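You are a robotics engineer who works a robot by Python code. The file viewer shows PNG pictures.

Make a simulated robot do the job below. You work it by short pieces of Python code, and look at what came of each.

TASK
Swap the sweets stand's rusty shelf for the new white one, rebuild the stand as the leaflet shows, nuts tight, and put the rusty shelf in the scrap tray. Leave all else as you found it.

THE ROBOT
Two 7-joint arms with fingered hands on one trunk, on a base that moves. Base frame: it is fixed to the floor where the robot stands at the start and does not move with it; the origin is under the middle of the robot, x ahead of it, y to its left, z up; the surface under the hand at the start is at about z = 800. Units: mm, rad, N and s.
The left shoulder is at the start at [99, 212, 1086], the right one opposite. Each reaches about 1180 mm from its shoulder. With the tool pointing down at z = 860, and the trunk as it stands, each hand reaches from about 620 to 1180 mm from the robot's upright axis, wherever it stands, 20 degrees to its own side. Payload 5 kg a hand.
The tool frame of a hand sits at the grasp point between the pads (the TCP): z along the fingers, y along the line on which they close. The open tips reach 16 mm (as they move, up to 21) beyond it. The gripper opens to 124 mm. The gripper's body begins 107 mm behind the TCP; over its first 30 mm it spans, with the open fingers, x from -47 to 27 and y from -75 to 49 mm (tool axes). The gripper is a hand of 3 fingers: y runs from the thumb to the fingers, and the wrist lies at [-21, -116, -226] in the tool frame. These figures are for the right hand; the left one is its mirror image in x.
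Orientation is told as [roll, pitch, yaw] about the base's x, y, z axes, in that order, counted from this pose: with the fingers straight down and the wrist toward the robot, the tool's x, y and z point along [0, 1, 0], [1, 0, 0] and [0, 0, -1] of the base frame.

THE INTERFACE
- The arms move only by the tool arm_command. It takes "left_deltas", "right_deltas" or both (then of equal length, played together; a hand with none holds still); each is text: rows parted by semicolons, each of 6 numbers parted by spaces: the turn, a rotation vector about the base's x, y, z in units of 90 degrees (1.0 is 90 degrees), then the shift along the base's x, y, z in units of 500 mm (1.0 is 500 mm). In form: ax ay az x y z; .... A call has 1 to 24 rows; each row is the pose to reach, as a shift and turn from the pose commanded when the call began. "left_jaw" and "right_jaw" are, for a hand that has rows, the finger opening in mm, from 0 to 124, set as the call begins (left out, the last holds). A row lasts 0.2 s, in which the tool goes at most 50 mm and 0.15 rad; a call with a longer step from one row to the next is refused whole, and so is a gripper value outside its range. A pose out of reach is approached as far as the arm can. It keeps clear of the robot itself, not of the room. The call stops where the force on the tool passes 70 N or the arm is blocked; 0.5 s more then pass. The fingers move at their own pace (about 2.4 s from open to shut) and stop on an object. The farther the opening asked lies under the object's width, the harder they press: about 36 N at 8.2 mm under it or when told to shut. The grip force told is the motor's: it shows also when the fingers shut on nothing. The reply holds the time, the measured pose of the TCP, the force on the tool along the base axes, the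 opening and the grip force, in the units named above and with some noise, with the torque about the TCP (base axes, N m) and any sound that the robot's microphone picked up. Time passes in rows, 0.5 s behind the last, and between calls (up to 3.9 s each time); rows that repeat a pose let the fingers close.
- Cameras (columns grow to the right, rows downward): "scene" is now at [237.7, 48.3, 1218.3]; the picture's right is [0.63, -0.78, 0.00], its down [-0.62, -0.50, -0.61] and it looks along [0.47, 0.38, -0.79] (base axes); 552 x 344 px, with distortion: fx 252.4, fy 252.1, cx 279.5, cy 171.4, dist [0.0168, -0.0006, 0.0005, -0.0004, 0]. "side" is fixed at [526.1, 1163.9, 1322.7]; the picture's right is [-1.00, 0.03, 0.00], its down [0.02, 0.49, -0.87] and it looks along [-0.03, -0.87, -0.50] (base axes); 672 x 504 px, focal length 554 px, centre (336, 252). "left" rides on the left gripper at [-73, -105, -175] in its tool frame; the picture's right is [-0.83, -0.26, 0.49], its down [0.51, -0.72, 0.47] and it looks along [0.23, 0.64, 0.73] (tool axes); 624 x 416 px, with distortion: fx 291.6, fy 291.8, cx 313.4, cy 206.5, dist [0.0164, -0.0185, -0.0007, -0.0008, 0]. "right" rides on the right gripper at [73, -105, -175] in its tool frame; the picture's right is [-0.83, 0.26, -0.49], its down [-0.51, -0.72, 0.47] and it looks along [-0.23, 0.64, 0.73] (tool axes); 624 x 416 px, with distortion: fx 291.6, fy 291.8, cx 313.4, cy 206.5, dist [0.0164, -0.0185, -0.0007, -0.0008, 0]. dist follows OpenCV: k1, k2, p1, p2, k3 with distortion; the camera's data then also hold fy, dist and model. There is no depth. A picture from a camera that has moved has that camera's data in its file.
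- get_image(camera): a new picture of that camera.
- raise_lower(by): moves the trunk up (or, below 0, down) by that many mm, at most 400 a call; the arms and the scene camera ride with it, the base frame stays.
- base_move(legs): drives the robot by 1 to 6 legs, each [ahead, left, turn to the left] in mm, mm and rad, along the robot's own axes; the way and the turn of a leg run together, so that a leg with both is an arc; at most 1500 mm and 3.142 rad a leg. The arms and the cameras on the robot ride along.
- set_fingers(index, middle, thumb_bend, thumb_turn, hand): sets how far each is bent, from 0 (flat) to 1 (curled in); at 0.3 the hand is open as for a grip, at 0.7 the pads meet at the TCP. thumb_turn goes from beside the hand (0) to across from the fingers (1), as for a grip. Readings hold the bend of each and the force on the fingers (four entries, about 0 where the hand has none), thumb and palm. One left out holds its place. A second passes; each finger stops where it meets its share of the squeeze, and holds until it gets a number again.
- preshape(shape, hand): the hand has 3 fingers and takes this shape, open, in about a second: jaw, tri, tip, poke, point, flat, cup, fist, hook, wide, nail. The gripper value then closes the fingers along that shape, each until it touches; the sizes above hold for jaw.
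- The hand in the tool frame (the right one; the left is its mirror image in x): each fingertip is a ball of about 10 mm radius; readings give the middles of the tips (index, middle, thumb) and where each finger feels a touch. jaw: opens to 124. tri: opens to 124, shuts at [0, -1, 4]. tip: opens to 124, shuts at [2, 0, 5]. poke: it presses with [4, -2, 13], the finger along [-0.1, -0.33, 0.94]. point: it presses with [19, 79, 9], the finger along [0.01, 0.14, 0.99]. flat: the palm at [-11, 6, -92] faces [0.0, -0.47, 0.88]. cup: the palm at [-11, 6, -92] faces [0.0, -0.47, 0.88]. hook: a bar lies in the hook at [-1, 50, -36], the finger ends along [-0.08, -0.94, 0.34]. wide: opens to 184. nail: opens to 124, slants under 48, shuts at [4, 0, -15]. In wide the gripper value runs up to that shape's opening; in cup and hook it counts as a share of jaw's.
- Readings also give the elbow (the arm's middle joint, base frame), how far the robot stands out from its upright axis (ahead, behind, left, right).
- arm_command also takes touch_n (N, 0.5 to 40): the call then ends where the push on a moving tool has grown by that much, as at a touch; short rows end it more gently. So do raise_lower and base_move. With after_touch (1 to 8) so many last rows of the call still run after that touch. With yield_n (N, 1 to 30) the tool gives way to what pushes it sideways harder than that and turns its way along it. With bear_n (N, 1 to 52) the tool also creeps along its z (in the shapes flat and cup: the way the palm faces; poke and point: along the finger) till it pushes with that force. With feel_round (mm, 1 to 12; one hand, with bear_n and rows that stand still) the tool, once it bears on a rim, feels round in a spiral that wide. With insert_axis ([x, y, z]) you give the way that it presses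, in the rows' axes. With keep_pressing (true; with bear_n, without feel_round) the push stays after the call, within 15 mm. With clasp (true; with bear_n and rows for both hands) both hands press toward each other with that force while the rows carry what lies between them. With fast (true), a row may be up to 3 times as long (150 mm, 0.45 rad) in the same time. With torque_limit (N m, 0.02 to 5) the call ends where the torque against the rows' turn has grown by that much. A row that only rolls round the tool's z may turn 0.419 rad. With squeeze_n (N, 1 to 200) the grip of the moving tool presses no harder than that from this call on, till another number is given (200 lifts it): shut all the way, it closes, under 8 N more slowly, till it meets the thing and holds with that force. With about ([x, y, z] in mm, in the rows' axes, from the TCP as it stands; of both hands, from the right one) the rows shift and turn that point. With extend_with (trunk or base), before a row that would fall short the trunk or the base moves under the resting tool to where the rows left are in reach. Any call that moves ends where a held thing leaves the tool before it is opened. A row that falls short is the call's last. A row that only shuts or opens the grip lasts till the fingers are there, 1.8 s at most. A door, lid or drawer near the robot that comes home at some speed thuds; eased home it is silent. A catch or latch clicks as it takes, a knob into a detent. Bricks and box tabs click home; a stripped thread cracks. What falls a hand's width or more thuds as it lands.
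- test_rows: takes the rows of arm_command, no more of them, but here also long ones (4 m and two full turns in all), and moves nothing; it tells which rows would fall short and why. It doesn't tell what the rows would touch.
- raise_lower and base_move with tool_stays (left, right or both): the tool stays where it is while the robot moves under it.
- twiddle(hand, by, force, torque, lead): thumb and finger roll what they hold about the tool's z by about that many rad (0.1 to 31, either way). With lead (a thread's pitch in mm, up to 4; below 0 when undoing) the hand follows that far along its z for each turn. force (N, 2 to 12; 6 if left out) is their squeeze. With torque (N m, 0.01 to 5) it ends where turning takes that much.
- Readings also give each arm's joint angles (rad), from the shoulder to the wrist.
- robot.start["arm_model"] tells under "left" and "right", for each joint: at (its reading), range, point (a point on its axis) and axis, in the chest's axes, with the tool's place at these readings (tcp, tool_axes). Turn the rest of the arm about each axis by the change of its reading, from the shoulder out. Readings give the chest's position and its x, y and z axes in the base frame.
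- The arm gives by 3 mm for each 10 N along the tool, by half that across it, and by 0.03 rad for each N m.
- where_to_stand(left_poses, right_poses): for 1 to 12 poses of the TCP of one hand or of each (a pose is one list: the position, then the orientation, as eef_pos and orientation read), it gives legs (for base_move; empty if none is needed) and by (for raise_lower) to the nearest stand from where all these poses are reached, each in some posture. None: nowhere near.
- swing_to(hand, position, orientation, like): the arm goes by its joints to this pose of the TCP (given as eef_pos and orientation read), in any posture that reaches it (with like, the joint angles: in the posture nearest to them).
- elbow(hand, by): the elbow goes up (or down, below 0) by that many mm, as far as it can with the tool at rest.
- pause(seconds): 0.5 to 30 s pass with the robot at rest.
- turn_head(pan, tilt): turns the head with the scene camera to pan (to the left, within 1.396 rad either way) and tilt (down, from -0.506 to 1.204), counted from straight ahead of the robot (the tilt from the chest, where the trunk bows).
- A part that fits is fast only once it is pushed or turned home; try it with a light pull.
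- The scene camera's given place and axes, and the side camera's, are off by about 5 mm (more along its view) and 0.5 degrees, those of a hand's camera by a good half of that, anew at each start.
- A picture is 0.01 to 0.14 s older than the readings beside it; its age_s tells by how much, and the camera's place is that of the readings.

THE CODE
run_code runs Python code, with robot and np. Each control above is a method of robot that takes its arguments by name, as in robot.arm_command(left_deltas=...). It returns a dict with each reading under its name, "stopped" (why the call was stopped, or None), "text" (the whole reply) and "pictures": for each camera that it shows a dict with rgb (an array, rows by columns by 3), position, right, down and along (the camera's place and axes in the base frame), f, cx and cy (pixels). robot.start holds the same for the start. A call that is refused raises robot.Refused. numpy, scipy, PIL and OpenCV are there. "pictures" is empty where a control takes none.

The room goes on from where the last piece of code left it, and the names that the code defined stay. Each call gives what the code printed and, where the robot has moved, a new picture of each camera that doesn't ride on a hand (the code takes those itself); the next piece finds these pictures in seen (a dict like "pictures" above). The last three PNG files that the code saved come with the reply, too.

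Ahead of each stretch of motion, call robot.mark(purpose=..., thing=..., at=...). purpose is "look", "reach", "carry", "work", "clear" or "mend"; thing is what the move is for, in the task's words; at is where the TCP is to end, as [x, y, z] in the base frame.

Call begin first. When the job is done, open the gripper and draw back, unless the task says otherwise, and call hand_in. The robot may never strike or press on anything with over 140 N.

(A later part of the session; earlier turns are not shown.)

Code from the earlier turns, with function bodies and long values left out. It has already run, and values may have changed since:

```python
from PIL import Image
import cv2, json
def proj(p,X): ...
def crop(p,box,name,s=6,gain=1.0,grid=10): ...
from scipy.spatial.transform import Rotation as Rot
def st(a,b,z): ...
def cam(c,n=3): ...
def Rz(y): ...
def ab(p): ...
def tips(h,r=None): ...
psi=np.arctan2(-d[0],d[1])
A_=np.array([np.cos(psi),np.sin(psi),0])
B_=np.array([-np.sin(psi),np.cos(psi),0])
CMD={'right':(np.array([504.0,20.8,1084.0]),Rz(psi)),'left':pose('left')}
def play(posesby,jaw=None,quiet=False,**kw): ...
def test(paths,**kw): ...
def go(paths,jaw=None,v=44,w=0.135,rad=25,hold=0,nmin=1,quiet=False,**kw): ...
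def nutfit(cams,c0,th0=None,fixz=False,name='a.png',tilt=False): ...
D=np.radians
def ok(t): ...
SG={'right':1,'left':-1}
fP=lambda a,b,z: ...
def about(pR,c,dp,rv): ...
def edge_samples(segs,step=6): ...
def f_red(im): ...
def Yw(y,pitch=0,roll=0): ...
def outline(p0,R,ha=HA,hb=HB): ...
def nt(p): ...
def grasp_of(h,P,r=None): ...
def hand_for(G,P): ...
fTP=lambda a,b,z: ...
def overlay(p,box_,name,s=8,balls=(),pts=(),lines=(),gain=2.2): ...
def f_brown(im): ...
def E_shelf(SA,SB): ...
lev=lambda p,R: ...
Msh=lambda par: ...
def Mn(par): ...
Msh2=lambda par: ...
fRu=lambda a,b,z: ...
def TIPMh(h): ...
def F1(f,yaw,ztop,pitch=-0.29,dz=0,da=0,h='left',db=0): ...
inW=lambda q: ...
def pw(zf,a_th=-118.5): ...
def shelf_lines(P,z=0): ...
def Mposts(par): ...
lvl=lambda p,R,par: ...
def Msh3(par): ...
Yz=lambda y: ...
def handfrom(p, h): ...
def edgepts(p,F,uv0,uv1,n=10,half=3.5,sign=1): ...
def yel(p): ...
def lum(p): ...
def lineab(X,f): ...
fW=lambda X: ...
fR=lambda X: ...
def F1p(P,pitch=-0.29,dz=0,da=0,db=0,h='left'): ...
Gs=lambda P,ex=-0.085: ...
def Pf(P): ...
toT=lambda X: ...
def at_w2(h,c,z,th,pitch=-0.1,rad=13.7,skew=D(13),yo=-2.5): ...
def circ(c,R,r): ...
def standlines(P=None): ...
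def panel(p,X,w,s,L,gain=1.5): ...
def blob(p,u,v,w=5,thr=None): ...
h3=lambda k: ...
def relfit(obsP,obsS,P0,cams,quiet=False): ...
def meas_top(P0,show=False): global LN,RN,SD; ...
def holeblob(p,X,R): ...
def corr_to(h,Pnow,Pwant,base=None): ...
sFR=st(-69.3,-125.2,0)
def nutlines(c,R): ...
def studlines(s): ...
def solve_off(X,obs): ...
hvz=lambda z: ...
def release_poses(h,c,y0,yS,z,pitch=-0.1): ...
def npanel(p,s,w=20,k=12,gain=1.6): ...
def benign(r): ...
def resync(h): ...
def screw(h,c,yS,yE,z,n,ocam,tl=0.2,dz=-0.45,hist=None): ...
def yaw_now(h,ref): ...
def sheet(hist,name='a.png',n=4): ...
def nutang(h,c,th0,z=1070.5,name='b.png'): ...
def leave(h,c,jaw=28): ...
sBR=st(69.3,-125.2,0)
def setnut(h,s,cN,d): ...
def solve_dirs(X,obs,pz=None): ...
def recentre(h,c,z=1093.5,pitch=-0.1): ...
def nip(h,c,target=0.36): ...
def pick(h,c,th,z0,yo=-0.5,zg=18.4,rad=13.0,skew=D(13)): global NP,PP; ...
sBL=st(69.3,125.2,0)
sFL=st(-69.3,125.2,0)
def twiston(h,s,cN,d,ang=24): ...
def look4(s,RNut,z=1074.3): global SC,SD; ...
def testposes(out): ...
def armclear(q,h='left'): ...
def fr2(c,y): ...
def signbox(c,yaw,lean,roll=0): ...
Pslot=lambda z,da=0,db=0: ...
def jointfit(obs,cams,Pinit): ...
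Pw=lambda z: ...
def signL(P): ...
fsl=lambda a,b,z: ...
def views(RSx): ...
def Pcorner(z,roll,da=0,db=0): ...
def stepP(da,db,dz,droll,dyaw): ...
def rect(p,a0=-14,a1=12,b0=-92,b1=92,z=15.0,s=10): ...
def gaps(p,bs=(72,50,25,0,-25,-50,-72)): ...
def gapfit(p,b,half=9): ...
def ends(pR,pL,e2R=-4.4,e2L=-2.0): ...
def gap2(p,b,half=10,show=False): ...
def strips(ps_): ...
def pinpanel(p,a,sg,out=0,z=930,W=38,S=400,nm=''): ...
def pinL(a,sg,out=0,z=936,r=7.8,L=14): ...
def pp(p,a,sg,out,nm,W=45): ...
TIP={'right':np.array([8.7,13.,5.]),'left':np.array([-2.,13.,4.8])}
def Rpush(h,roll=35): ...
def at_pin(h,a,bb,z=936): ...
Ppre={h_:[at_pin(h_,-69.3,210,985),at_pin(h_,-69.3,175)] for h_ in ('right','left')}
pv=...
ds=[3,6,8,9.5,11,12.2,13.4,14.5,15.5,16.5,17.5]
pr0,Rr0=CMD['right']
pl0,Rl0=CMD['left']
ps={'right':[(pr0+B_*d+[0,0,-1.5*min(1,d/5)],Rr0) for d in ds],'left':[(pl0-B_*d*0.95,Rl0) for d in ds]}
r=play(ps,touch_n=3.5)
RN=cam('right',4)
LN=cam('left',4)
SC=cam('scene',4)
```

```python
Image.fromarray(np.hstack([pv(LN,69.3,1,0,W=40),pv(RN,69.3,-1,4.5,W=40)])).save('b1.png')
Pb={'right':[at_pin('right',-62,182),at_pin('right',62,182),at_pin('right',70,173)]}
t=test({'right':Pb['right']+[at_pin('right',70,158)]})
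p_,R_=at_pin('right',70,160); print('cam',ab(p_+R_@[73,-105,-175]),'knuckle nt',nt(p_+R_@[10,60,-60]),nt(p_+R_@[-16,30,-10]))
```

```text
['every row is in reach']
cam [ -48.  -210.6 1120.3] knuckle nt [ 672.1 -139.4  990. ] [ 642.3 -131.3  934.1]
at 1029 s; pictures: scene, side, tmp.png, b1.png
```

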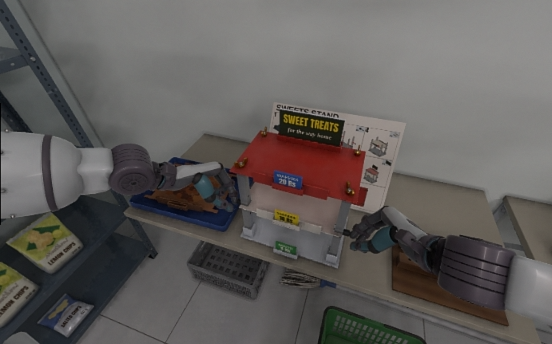

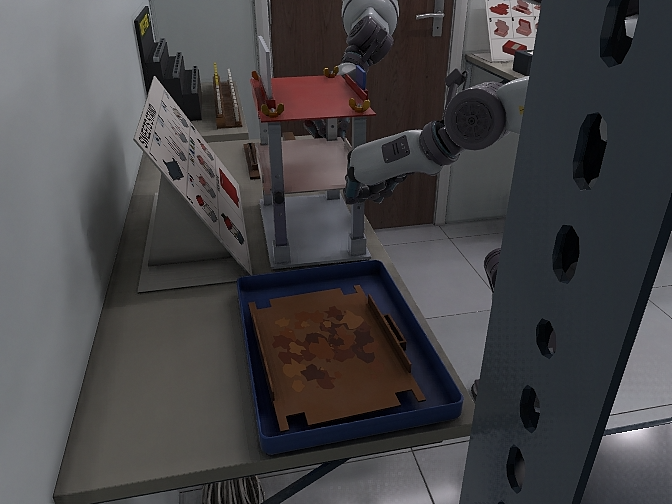

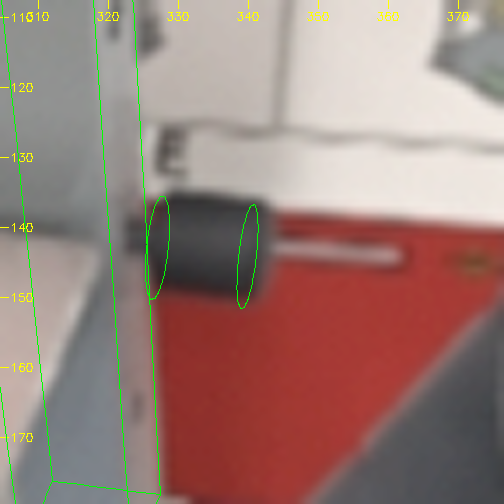

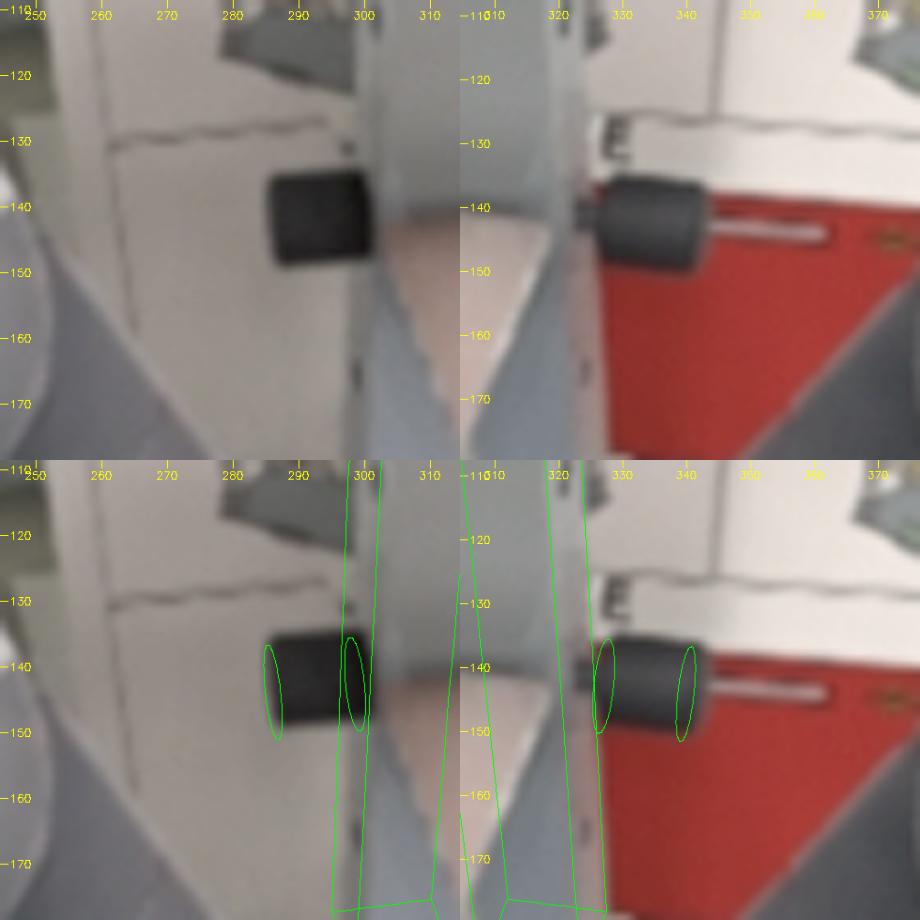

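```python
endL=(np.array([340.,430,1090]),Rot.from_rotvec(-A_*D(15)).as_matrix()@Rz(psi))
P={'right':[at_pin('right',-66,183),at_pin('right',62,183),at_pin('right',70.5,172)],'left':[at_pin('left',-72,195,945),endL]}
robot.mark(purpose='mend',thing='shelf pins',at=[float(x) for x in at_pin('right',70.5,161)[0].round(1)])
if ok(test(P,rad=12,v=30)):
    r=go(P,rad=12,v=30,jaw={'left':100})
    if not r['stopped']:
        tp=ab(tips('right')[0]); print(tp)
        pr0,Rr0=CMD['right']; need=-161-tp[1]; dz=936-tp[2]
        ds=list(np.arange(2.5,need+3.6,1.3))
        robot.mark(purpose='work',thing='shelf pins',at=[float(x) for x in at_pin('right',70.5,161)[0].round(1)])
        r=play({'right':[(pr0+B_*d+[0,0,0.5*dz*min(1,d/4)],Rr0) for d in ds]},touch_n=2.5)
        if r['stopped']: resync('right')
        print(ab(tips('right')[0]),r['right_finger forces'])
        RN=cam('right',4); LN=cam('left',4); SD=cam('side',4); SC=cam('scene',4)
        Image.fromarray(np.hstack([pv(RN,69.3,-1,0),pv(SC,-69.3,-1,0),pv(LN,-69.3,1,0),pv(LN,69.3,1,0)])).save('b1.png')
```

```text
['every row is in reach']
t 1030.9 stopped: None
left pos [342.0, 430.0, 1089.7] ori [-0.254, 0.002, 0.15] err [ 2.   0.  -0.3] [0.007 0.003 0.001] F [0.8, -0.1, -0.4] M [0.0, 0.0, -0.01] w 101.0 gf 0.0 q [2.217, 1.972, -1.714, 2.33, 1.457, -1.028, 0.576]
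right pos [625.2, -15.1, 935.4] ori [0.605, 0.003, 0.153] err [0.1 0.9 0.3] [-0.006  0.002  0.004] F [-0.7, -0.8, 0.8] M [-0.01, 0.03, 0.0] w 5.5 gf 0.1 q [1.927, 0.738, -1.92, 1.906, 0.723, -0.534, 1.78]
[  70.9 -171.8  935.5]
t 1033.5 stopped: stopped in row 10 (right hand): the force on the tool changed by as much as was asked; the commanded pose now lies on the row's line, as far along as the tool got
right pos [623.1, -4.7, 933.6] ori [0.606, 0.002, 0.154] err [ 0.2 -0.2 -0. ] [0. 0. 0.] F [1.3, -1.0, -0.5] M [-0.05, 0.0, -0.02] w 5.9 gf 0.1 q [1.927, 0.721, -1.915, 1.908, 0.707, -0.55, 1.806]
[  69.9 -160.4  934.7] [2.1, 0.0, 0.0, 0.0, 0.1, 0.0]
at 1034 s; pictures: scene, side, tmp.png, b1.png
```

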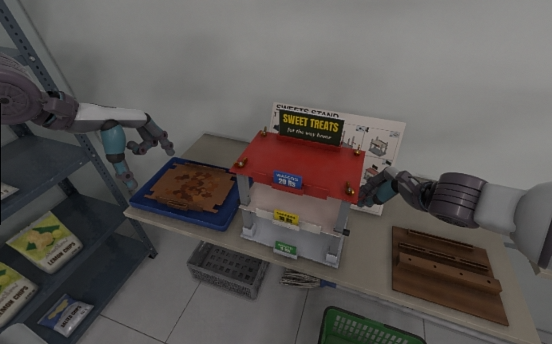

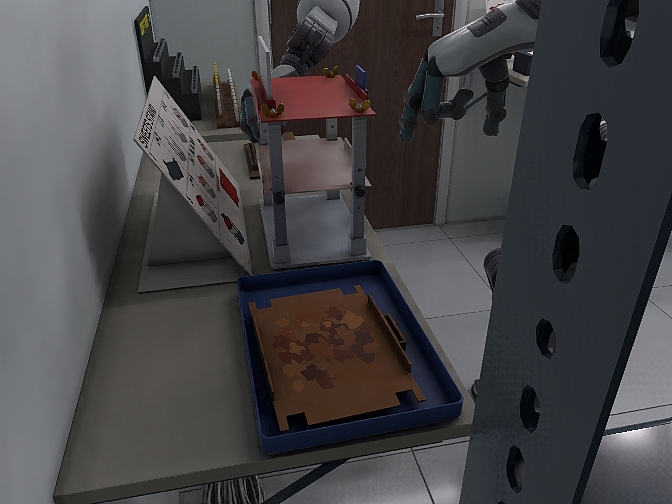

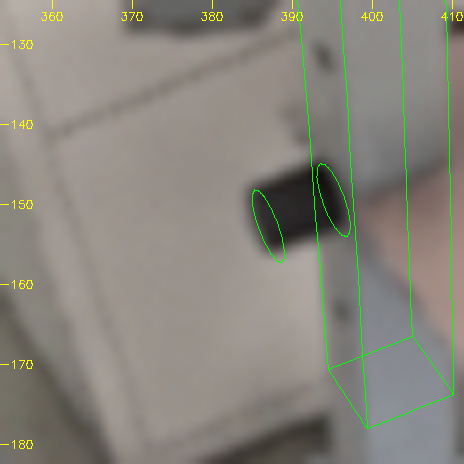

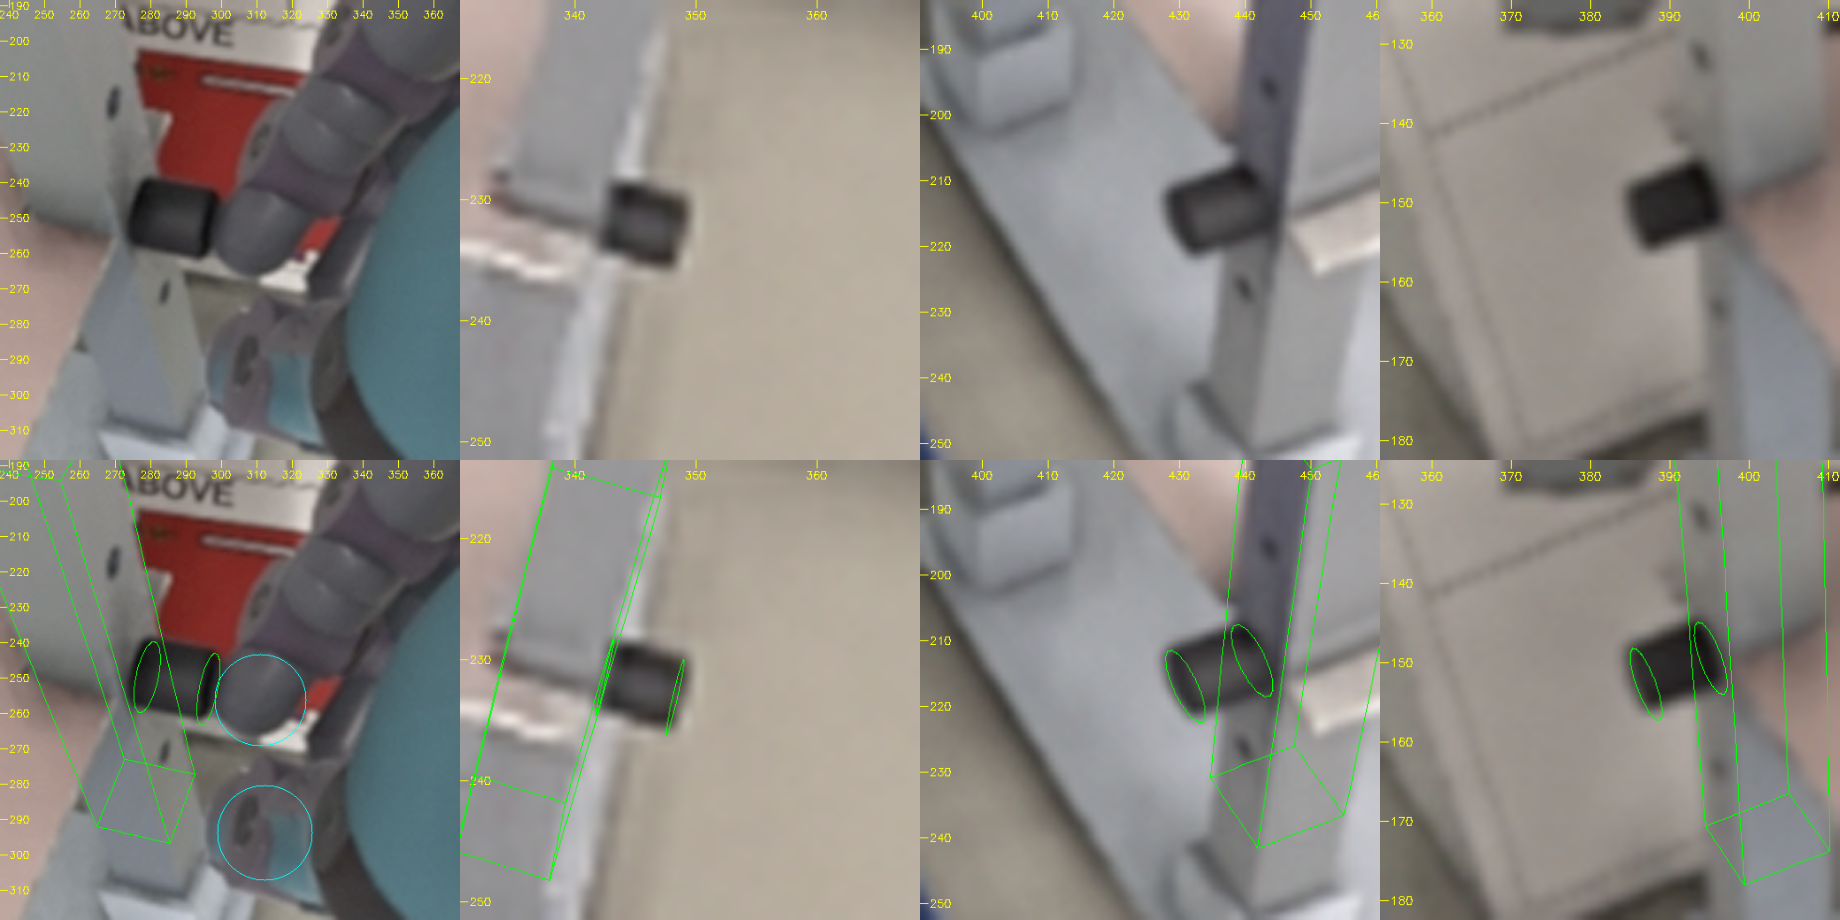

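```python
endR=(st(-160,-290,1090),Rot.from_rotvec(A_*D(15)).as_matrix()@Rz(psi))
P={'right':[at_pin('right',66,200,942),endR]}
robot.mark(purpose='clear',thing='shelf pins',at=[float(x) for x in endR[0].round(1)])
if ok(test(P,rad=15)): r=go(P,rad=15,jaw={'right':100},hold=1)
RN=cam('right',6); LN=cam('left',6); SD=cam('side',6); SC=cam('scene',6)
for s_,nm,th,cs_ in ((sFR,'FR',27,[SC]),(sBL,'BL',0,[SC]),(sFL,'FL',145,[SC])):
    print(nm,end=' '); nutfit(cs_+[SD],np.r_[s_[:2],1070.5],psi+D(th),fixz=False,name=None)
a_=crop(SC,(120,85,420,285),'tmp.png',5,1.5,grid=0)
c_=np.hstack([crop(LN,(300,0,624,330),'tmp.png',3,1.5,grid=0),crop(RN,(0,0,324,330),'tmp.png',3,1.5,grid=0)])
d_=np.hstack([crop(SD,(235,25,395,280),'tmp.png',4,1.6,grid=0),cv2.resize(np.hstack([pv(RN,-69.3,-1,0),pv(RN,69.3,-1,0)]),(1020,1020))])
Image.fromarray(a_).save('a1.png');Image.fromarray(c_).save('a2.png');Image.fromarray(d_).save('a3.png')
```

```text
['right hand would fall short: row 9 (row 9: joint 4 at its end (1 is at the shoulder); short by 11.0 mm and 0.017 rad; the last pose is in reach with the trunk moved by 50.0 mm; with extend_with the robot looks for a place from which the rows are in reach)']
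FR nut [ 492.4   21.7 1070. ] ab [ -68.1 -125.  1070. ] wing deg rel stand 31.5 score -4.86 
BL nut [ 590.9  290.3 1069.2] ab [  69.2  126.  1069.2] wing deg rel stand 20.8 score -3.4 
FL nut [ 452.9  268.7 1069.9] ab [ -70.4  125.2 1069.9] wing deg rel stand 151.9 score -5.56 
Traceback (most recent call last):
  File "code287", line 10, in <module>
    d_=np.hstack([crop(SD,(235,25,395,280),'tmp.png',4,1.6,grid=0),cv2.resize(np.hstack([pv(RN,-69.3,-1,0),pv(RN,69.3,-1,0)]),(1020,1020))])
                                                                                         ~~^^^^^^^^^^^^^^^
  File "code283", line 9, in pv
    i1=cv2.resize(crop(p,b,'tmp.png',k,1.8,grid=10),(S,S)); i2=cv2.resize(overlay(p,b,'tmp.png',k,lines=pinL(a,sg,out),balls=[tips('right' if sg<0 else 'left')[i] for i in (0,2)],gain=1.8),(S,S)); return np.vstack([i1,i2])
                  ~~~~^^^^^^^^^^^^^^^^^^^^^^^^^^^^^
  File "code3", line 27, in crop
    im=cv2.resize(im,None,fx=s,fy=s,interpolation=cv2.INTER_CUBIC)
cv2.error: OpenCV(4.12.0) /io/opencv/modules/imgproc/src/resize.cpp:4208: error: (-215:Assertion failed) !ssize.empty() in function 'resize'
at 1034 s; pictures: scene, side, tmp.png
```

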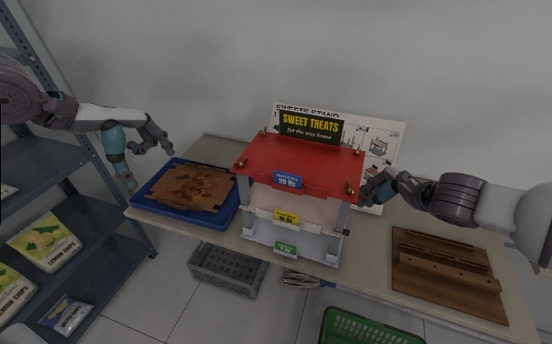

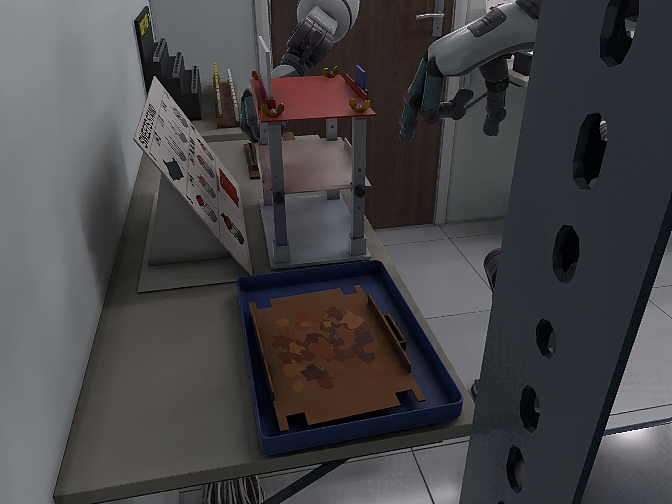

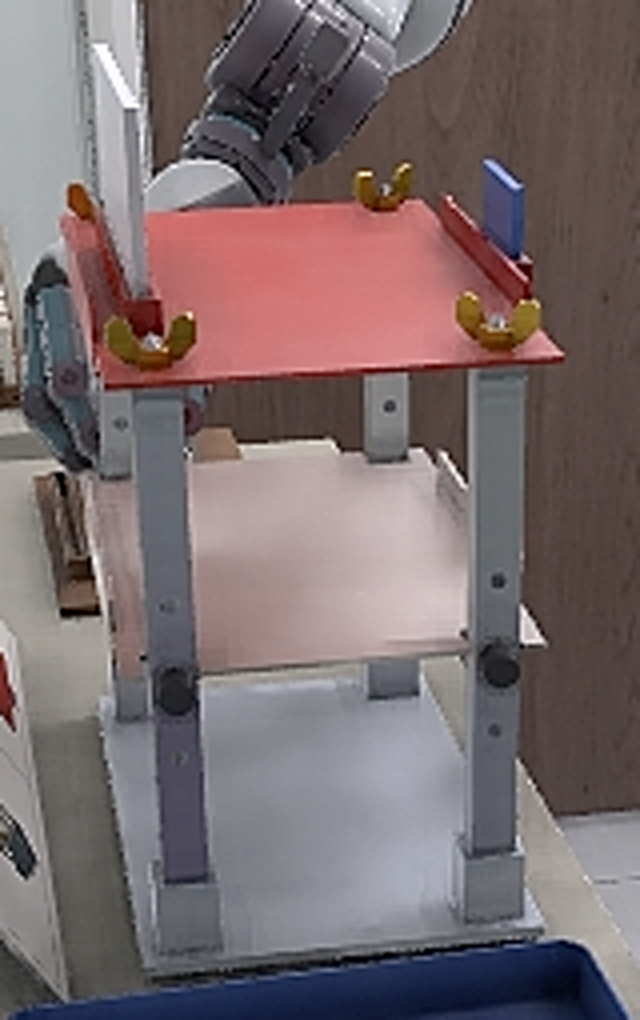

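```python
endR=(st(-90,-300,1070),Rot.from_rotvec(A_*D(15)).as_matrix()@Rz(psi))
P={'right':[at_pin('right',66,200,942),endR]}
robot.mark(purpose='clear',thing='shelf pins',at=[float(x) for x in endR[0].round(1)])
if ok(test(P,rad=15)):
    r=go(P,rad=15,jaw={'right':100},hold=1)
    RN=cam('right',6); LN=cam('left',6); SD=cam('side',6); SC=cam('scene',6)
    a_=crop(SC,(120,85,420,285),'tmp.png',5,1.5,grid=0)
    c_=np.hstack([crop(LN,(300,0,624,330),'tmp.png',3,1.5,grid=0),crop(RN,(0,0,324,330),'tmp.png',3,1.5,grid=0)])
    d_=crop(SD,(200,20,480,470),'tmp.png',3,1.6,grid=0)
    Image.fromarray(a_).save('a1.png');Image.fromarray(c_).save('a2.png');Image.fromarray(d_).save('a3.png')
```

```text
['every row is in reach']
t 1035.7 stopped: None
right pos [498.6, -152.9, 1070.6] ori [0.263, -0.007, 0.143] err [1.7 1.8 0.6] [ 0.002 -0.007 -0.006] F [0.2, 0.1, -0.9] M [0.0, -0.02, -0.01] w 101.6 gf 0.0 q [2.337, 1.03, -2.011, 2.363, 0.988, -0.962, 1.545]
at 1036 s; pictures: scene, side, a1.png, a2.png, a3.png
```

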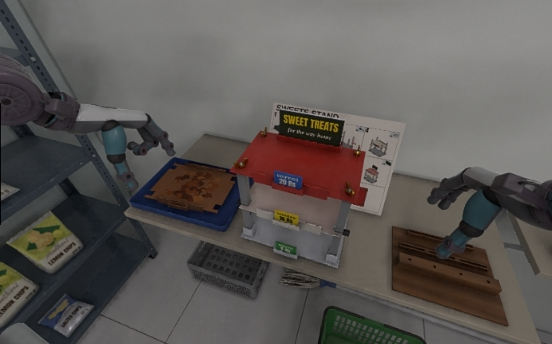

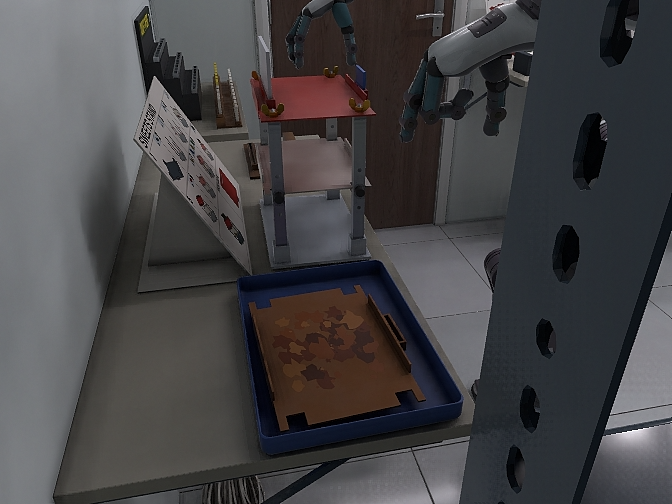

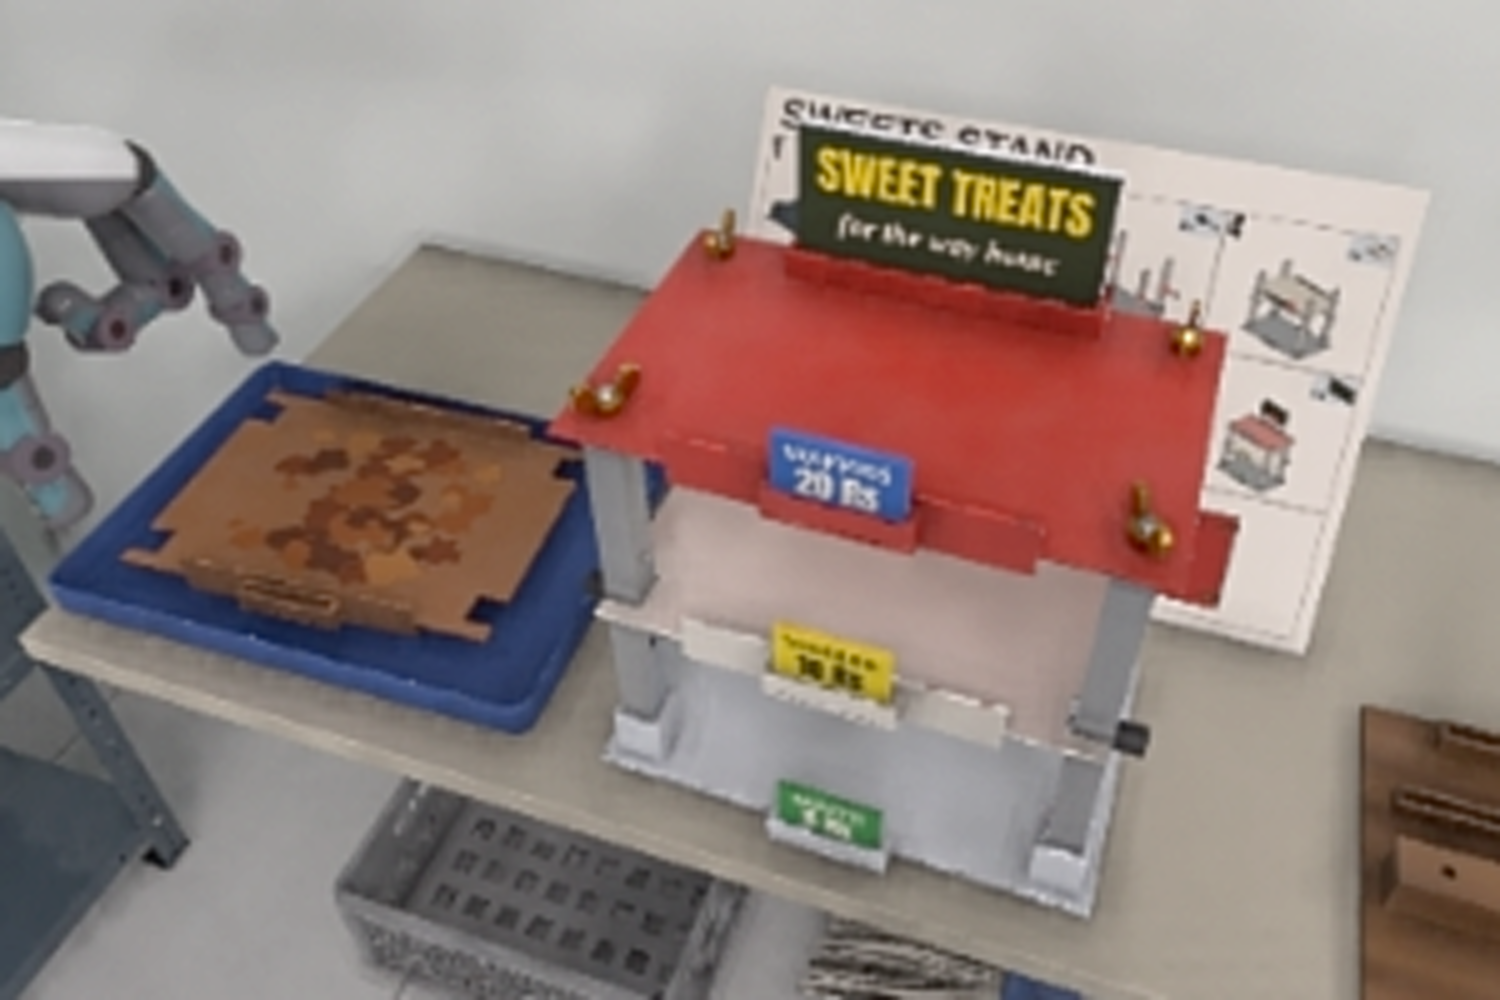

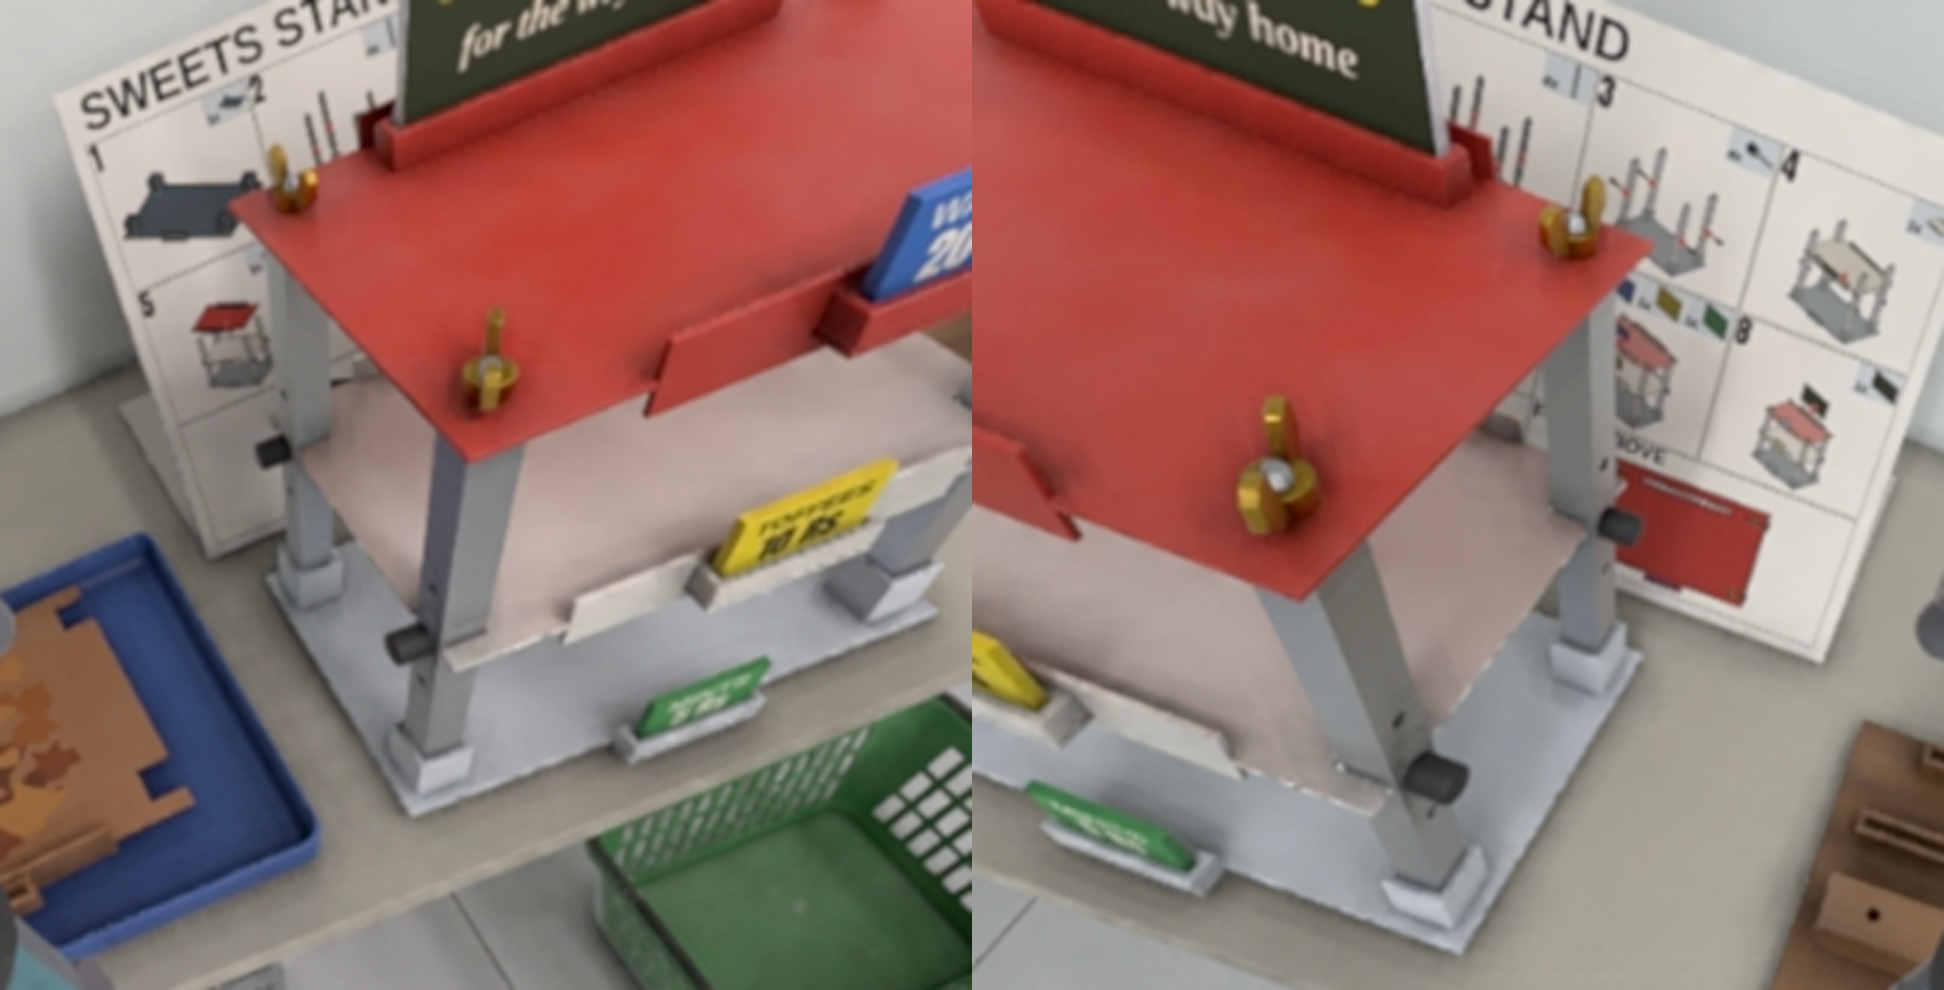

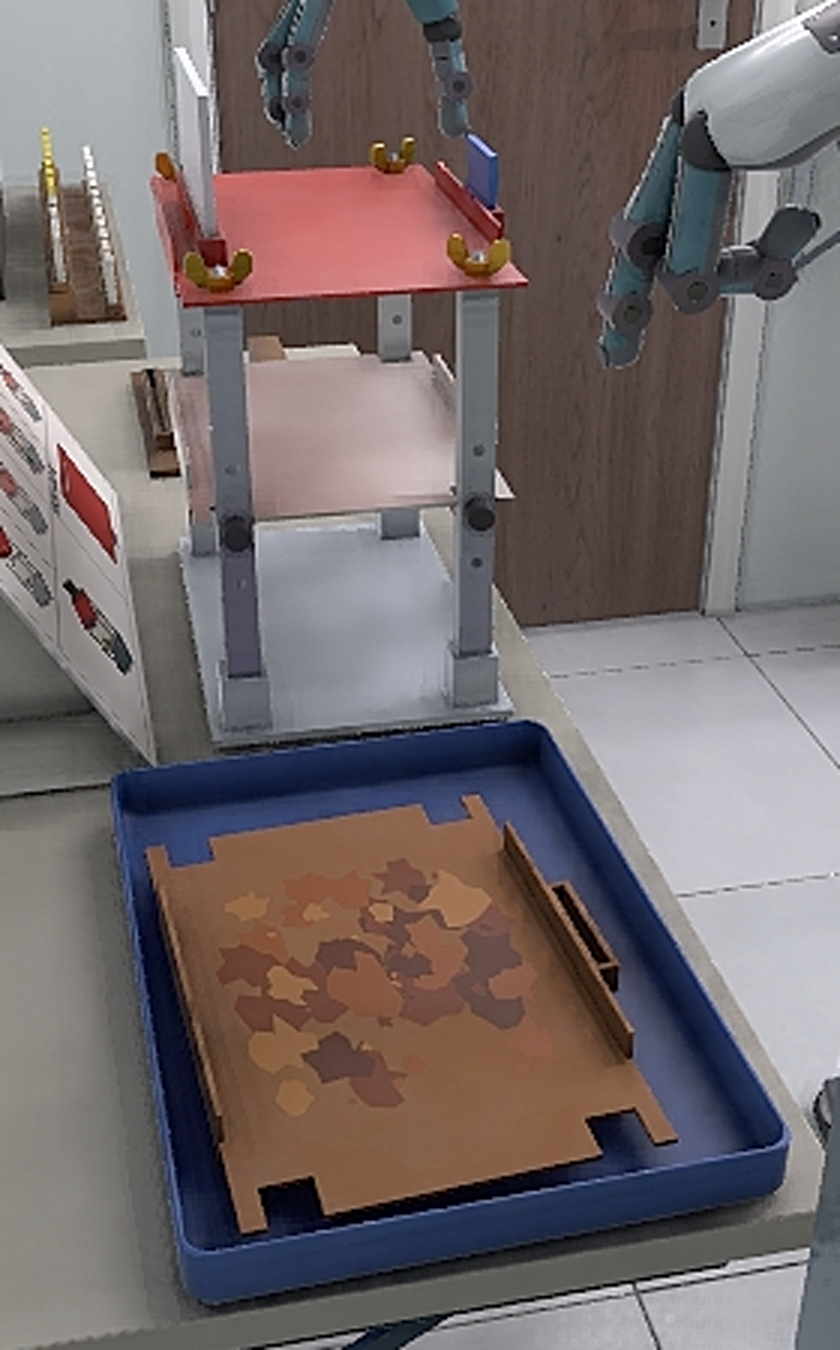

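```python
for s_,nm,th,cs_ in ((sFR,'FR',27,[RN]),(sBR,'BR',3,[RN]),(sBL,'BL',0,[LN]),(sFL,'FL',145,[LN])):
    print(nm,end=' '); nutfit(cs_,np.r_[s_[:2],1070.5],psi+D(th),fixz=True,name=None)
def hub(p,s,w=16,k=14): return npanel(p,s,w,k,1.8)
S0s=robot.start['pictures']['side']
row0=np.hstack([crop(S0s,b,'tmp.png',14,1.8,grid=5) for b in ((256,92,288,124),(342,88,374,120),(310,56,342,88))])
row1=np.hstack([crop(SD,b,'tmp.png',14,1.8,grid=5) for b in ((256,92,288,124),(342,88,374,120),(314,56,346,88))])
Image.fromarray(np.vstack([row0,row1])).save('a1.png')
```

```text
FR nut [ 490.8   20.9 1070.5] ab [ -69.9 -125.5 1070.5] wing deg rel stand 27.4 score -4.65 
BR nut [ 629.2   41.7 1070.5] ab [  70.1 -125.5 1070.5] wing deg rel stand 179.8 score -2.9 
BL nut [ 587.3  289.9 1070.5] ab [  65.6  126.1 1070.5] wing deg rel stand 178.5 score -1.55 
FL nut [ 450.9  269.1 1070.5] ab [ -72.3  125.8 1070.5] wing deg rel stand 146.0 score -3.08
at 1036 s; pictures: tmp.png, a1.png
```

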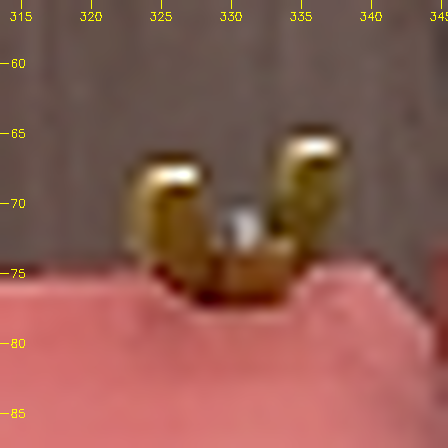

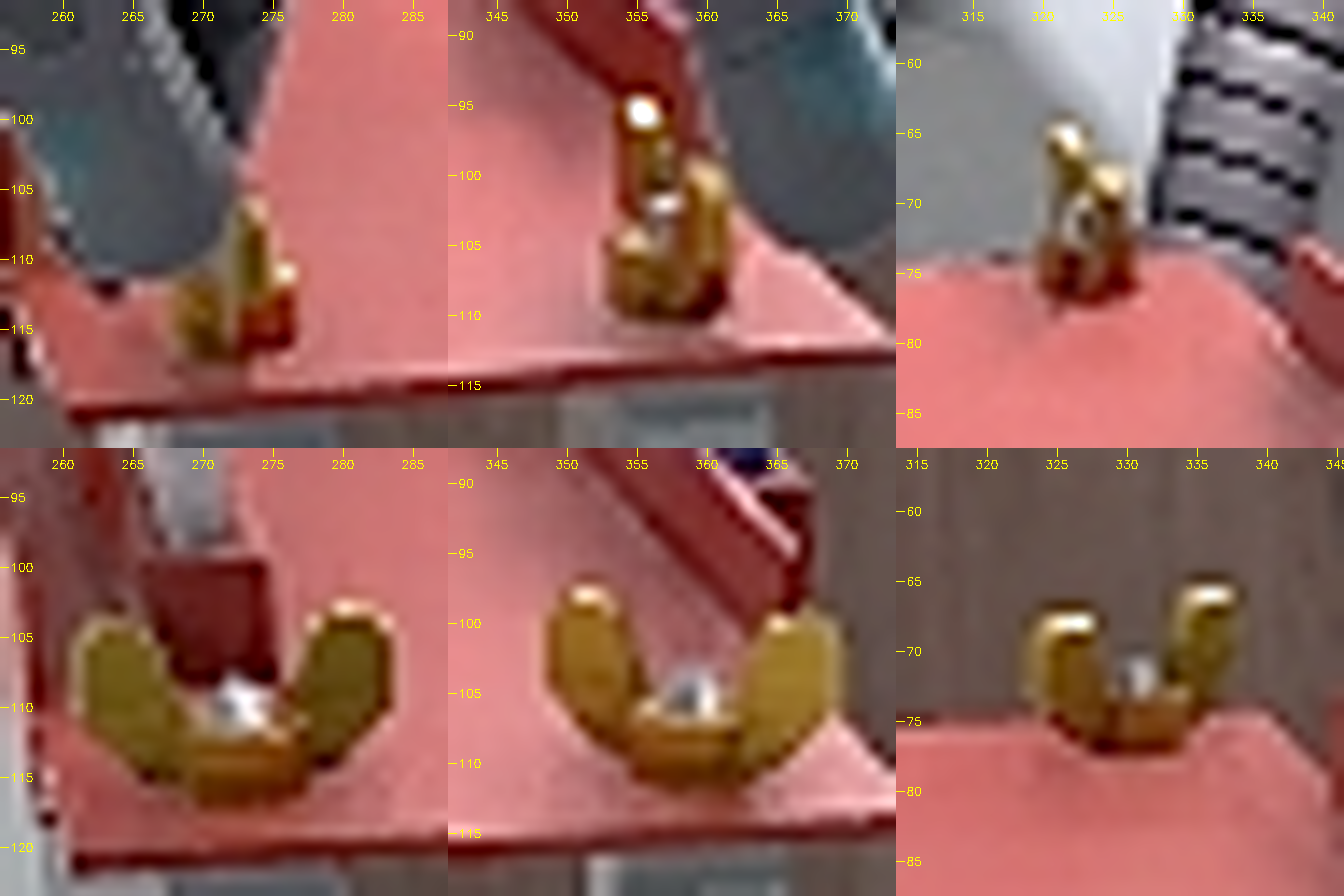

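Request:
hand_in()

```text
Handed in.
```

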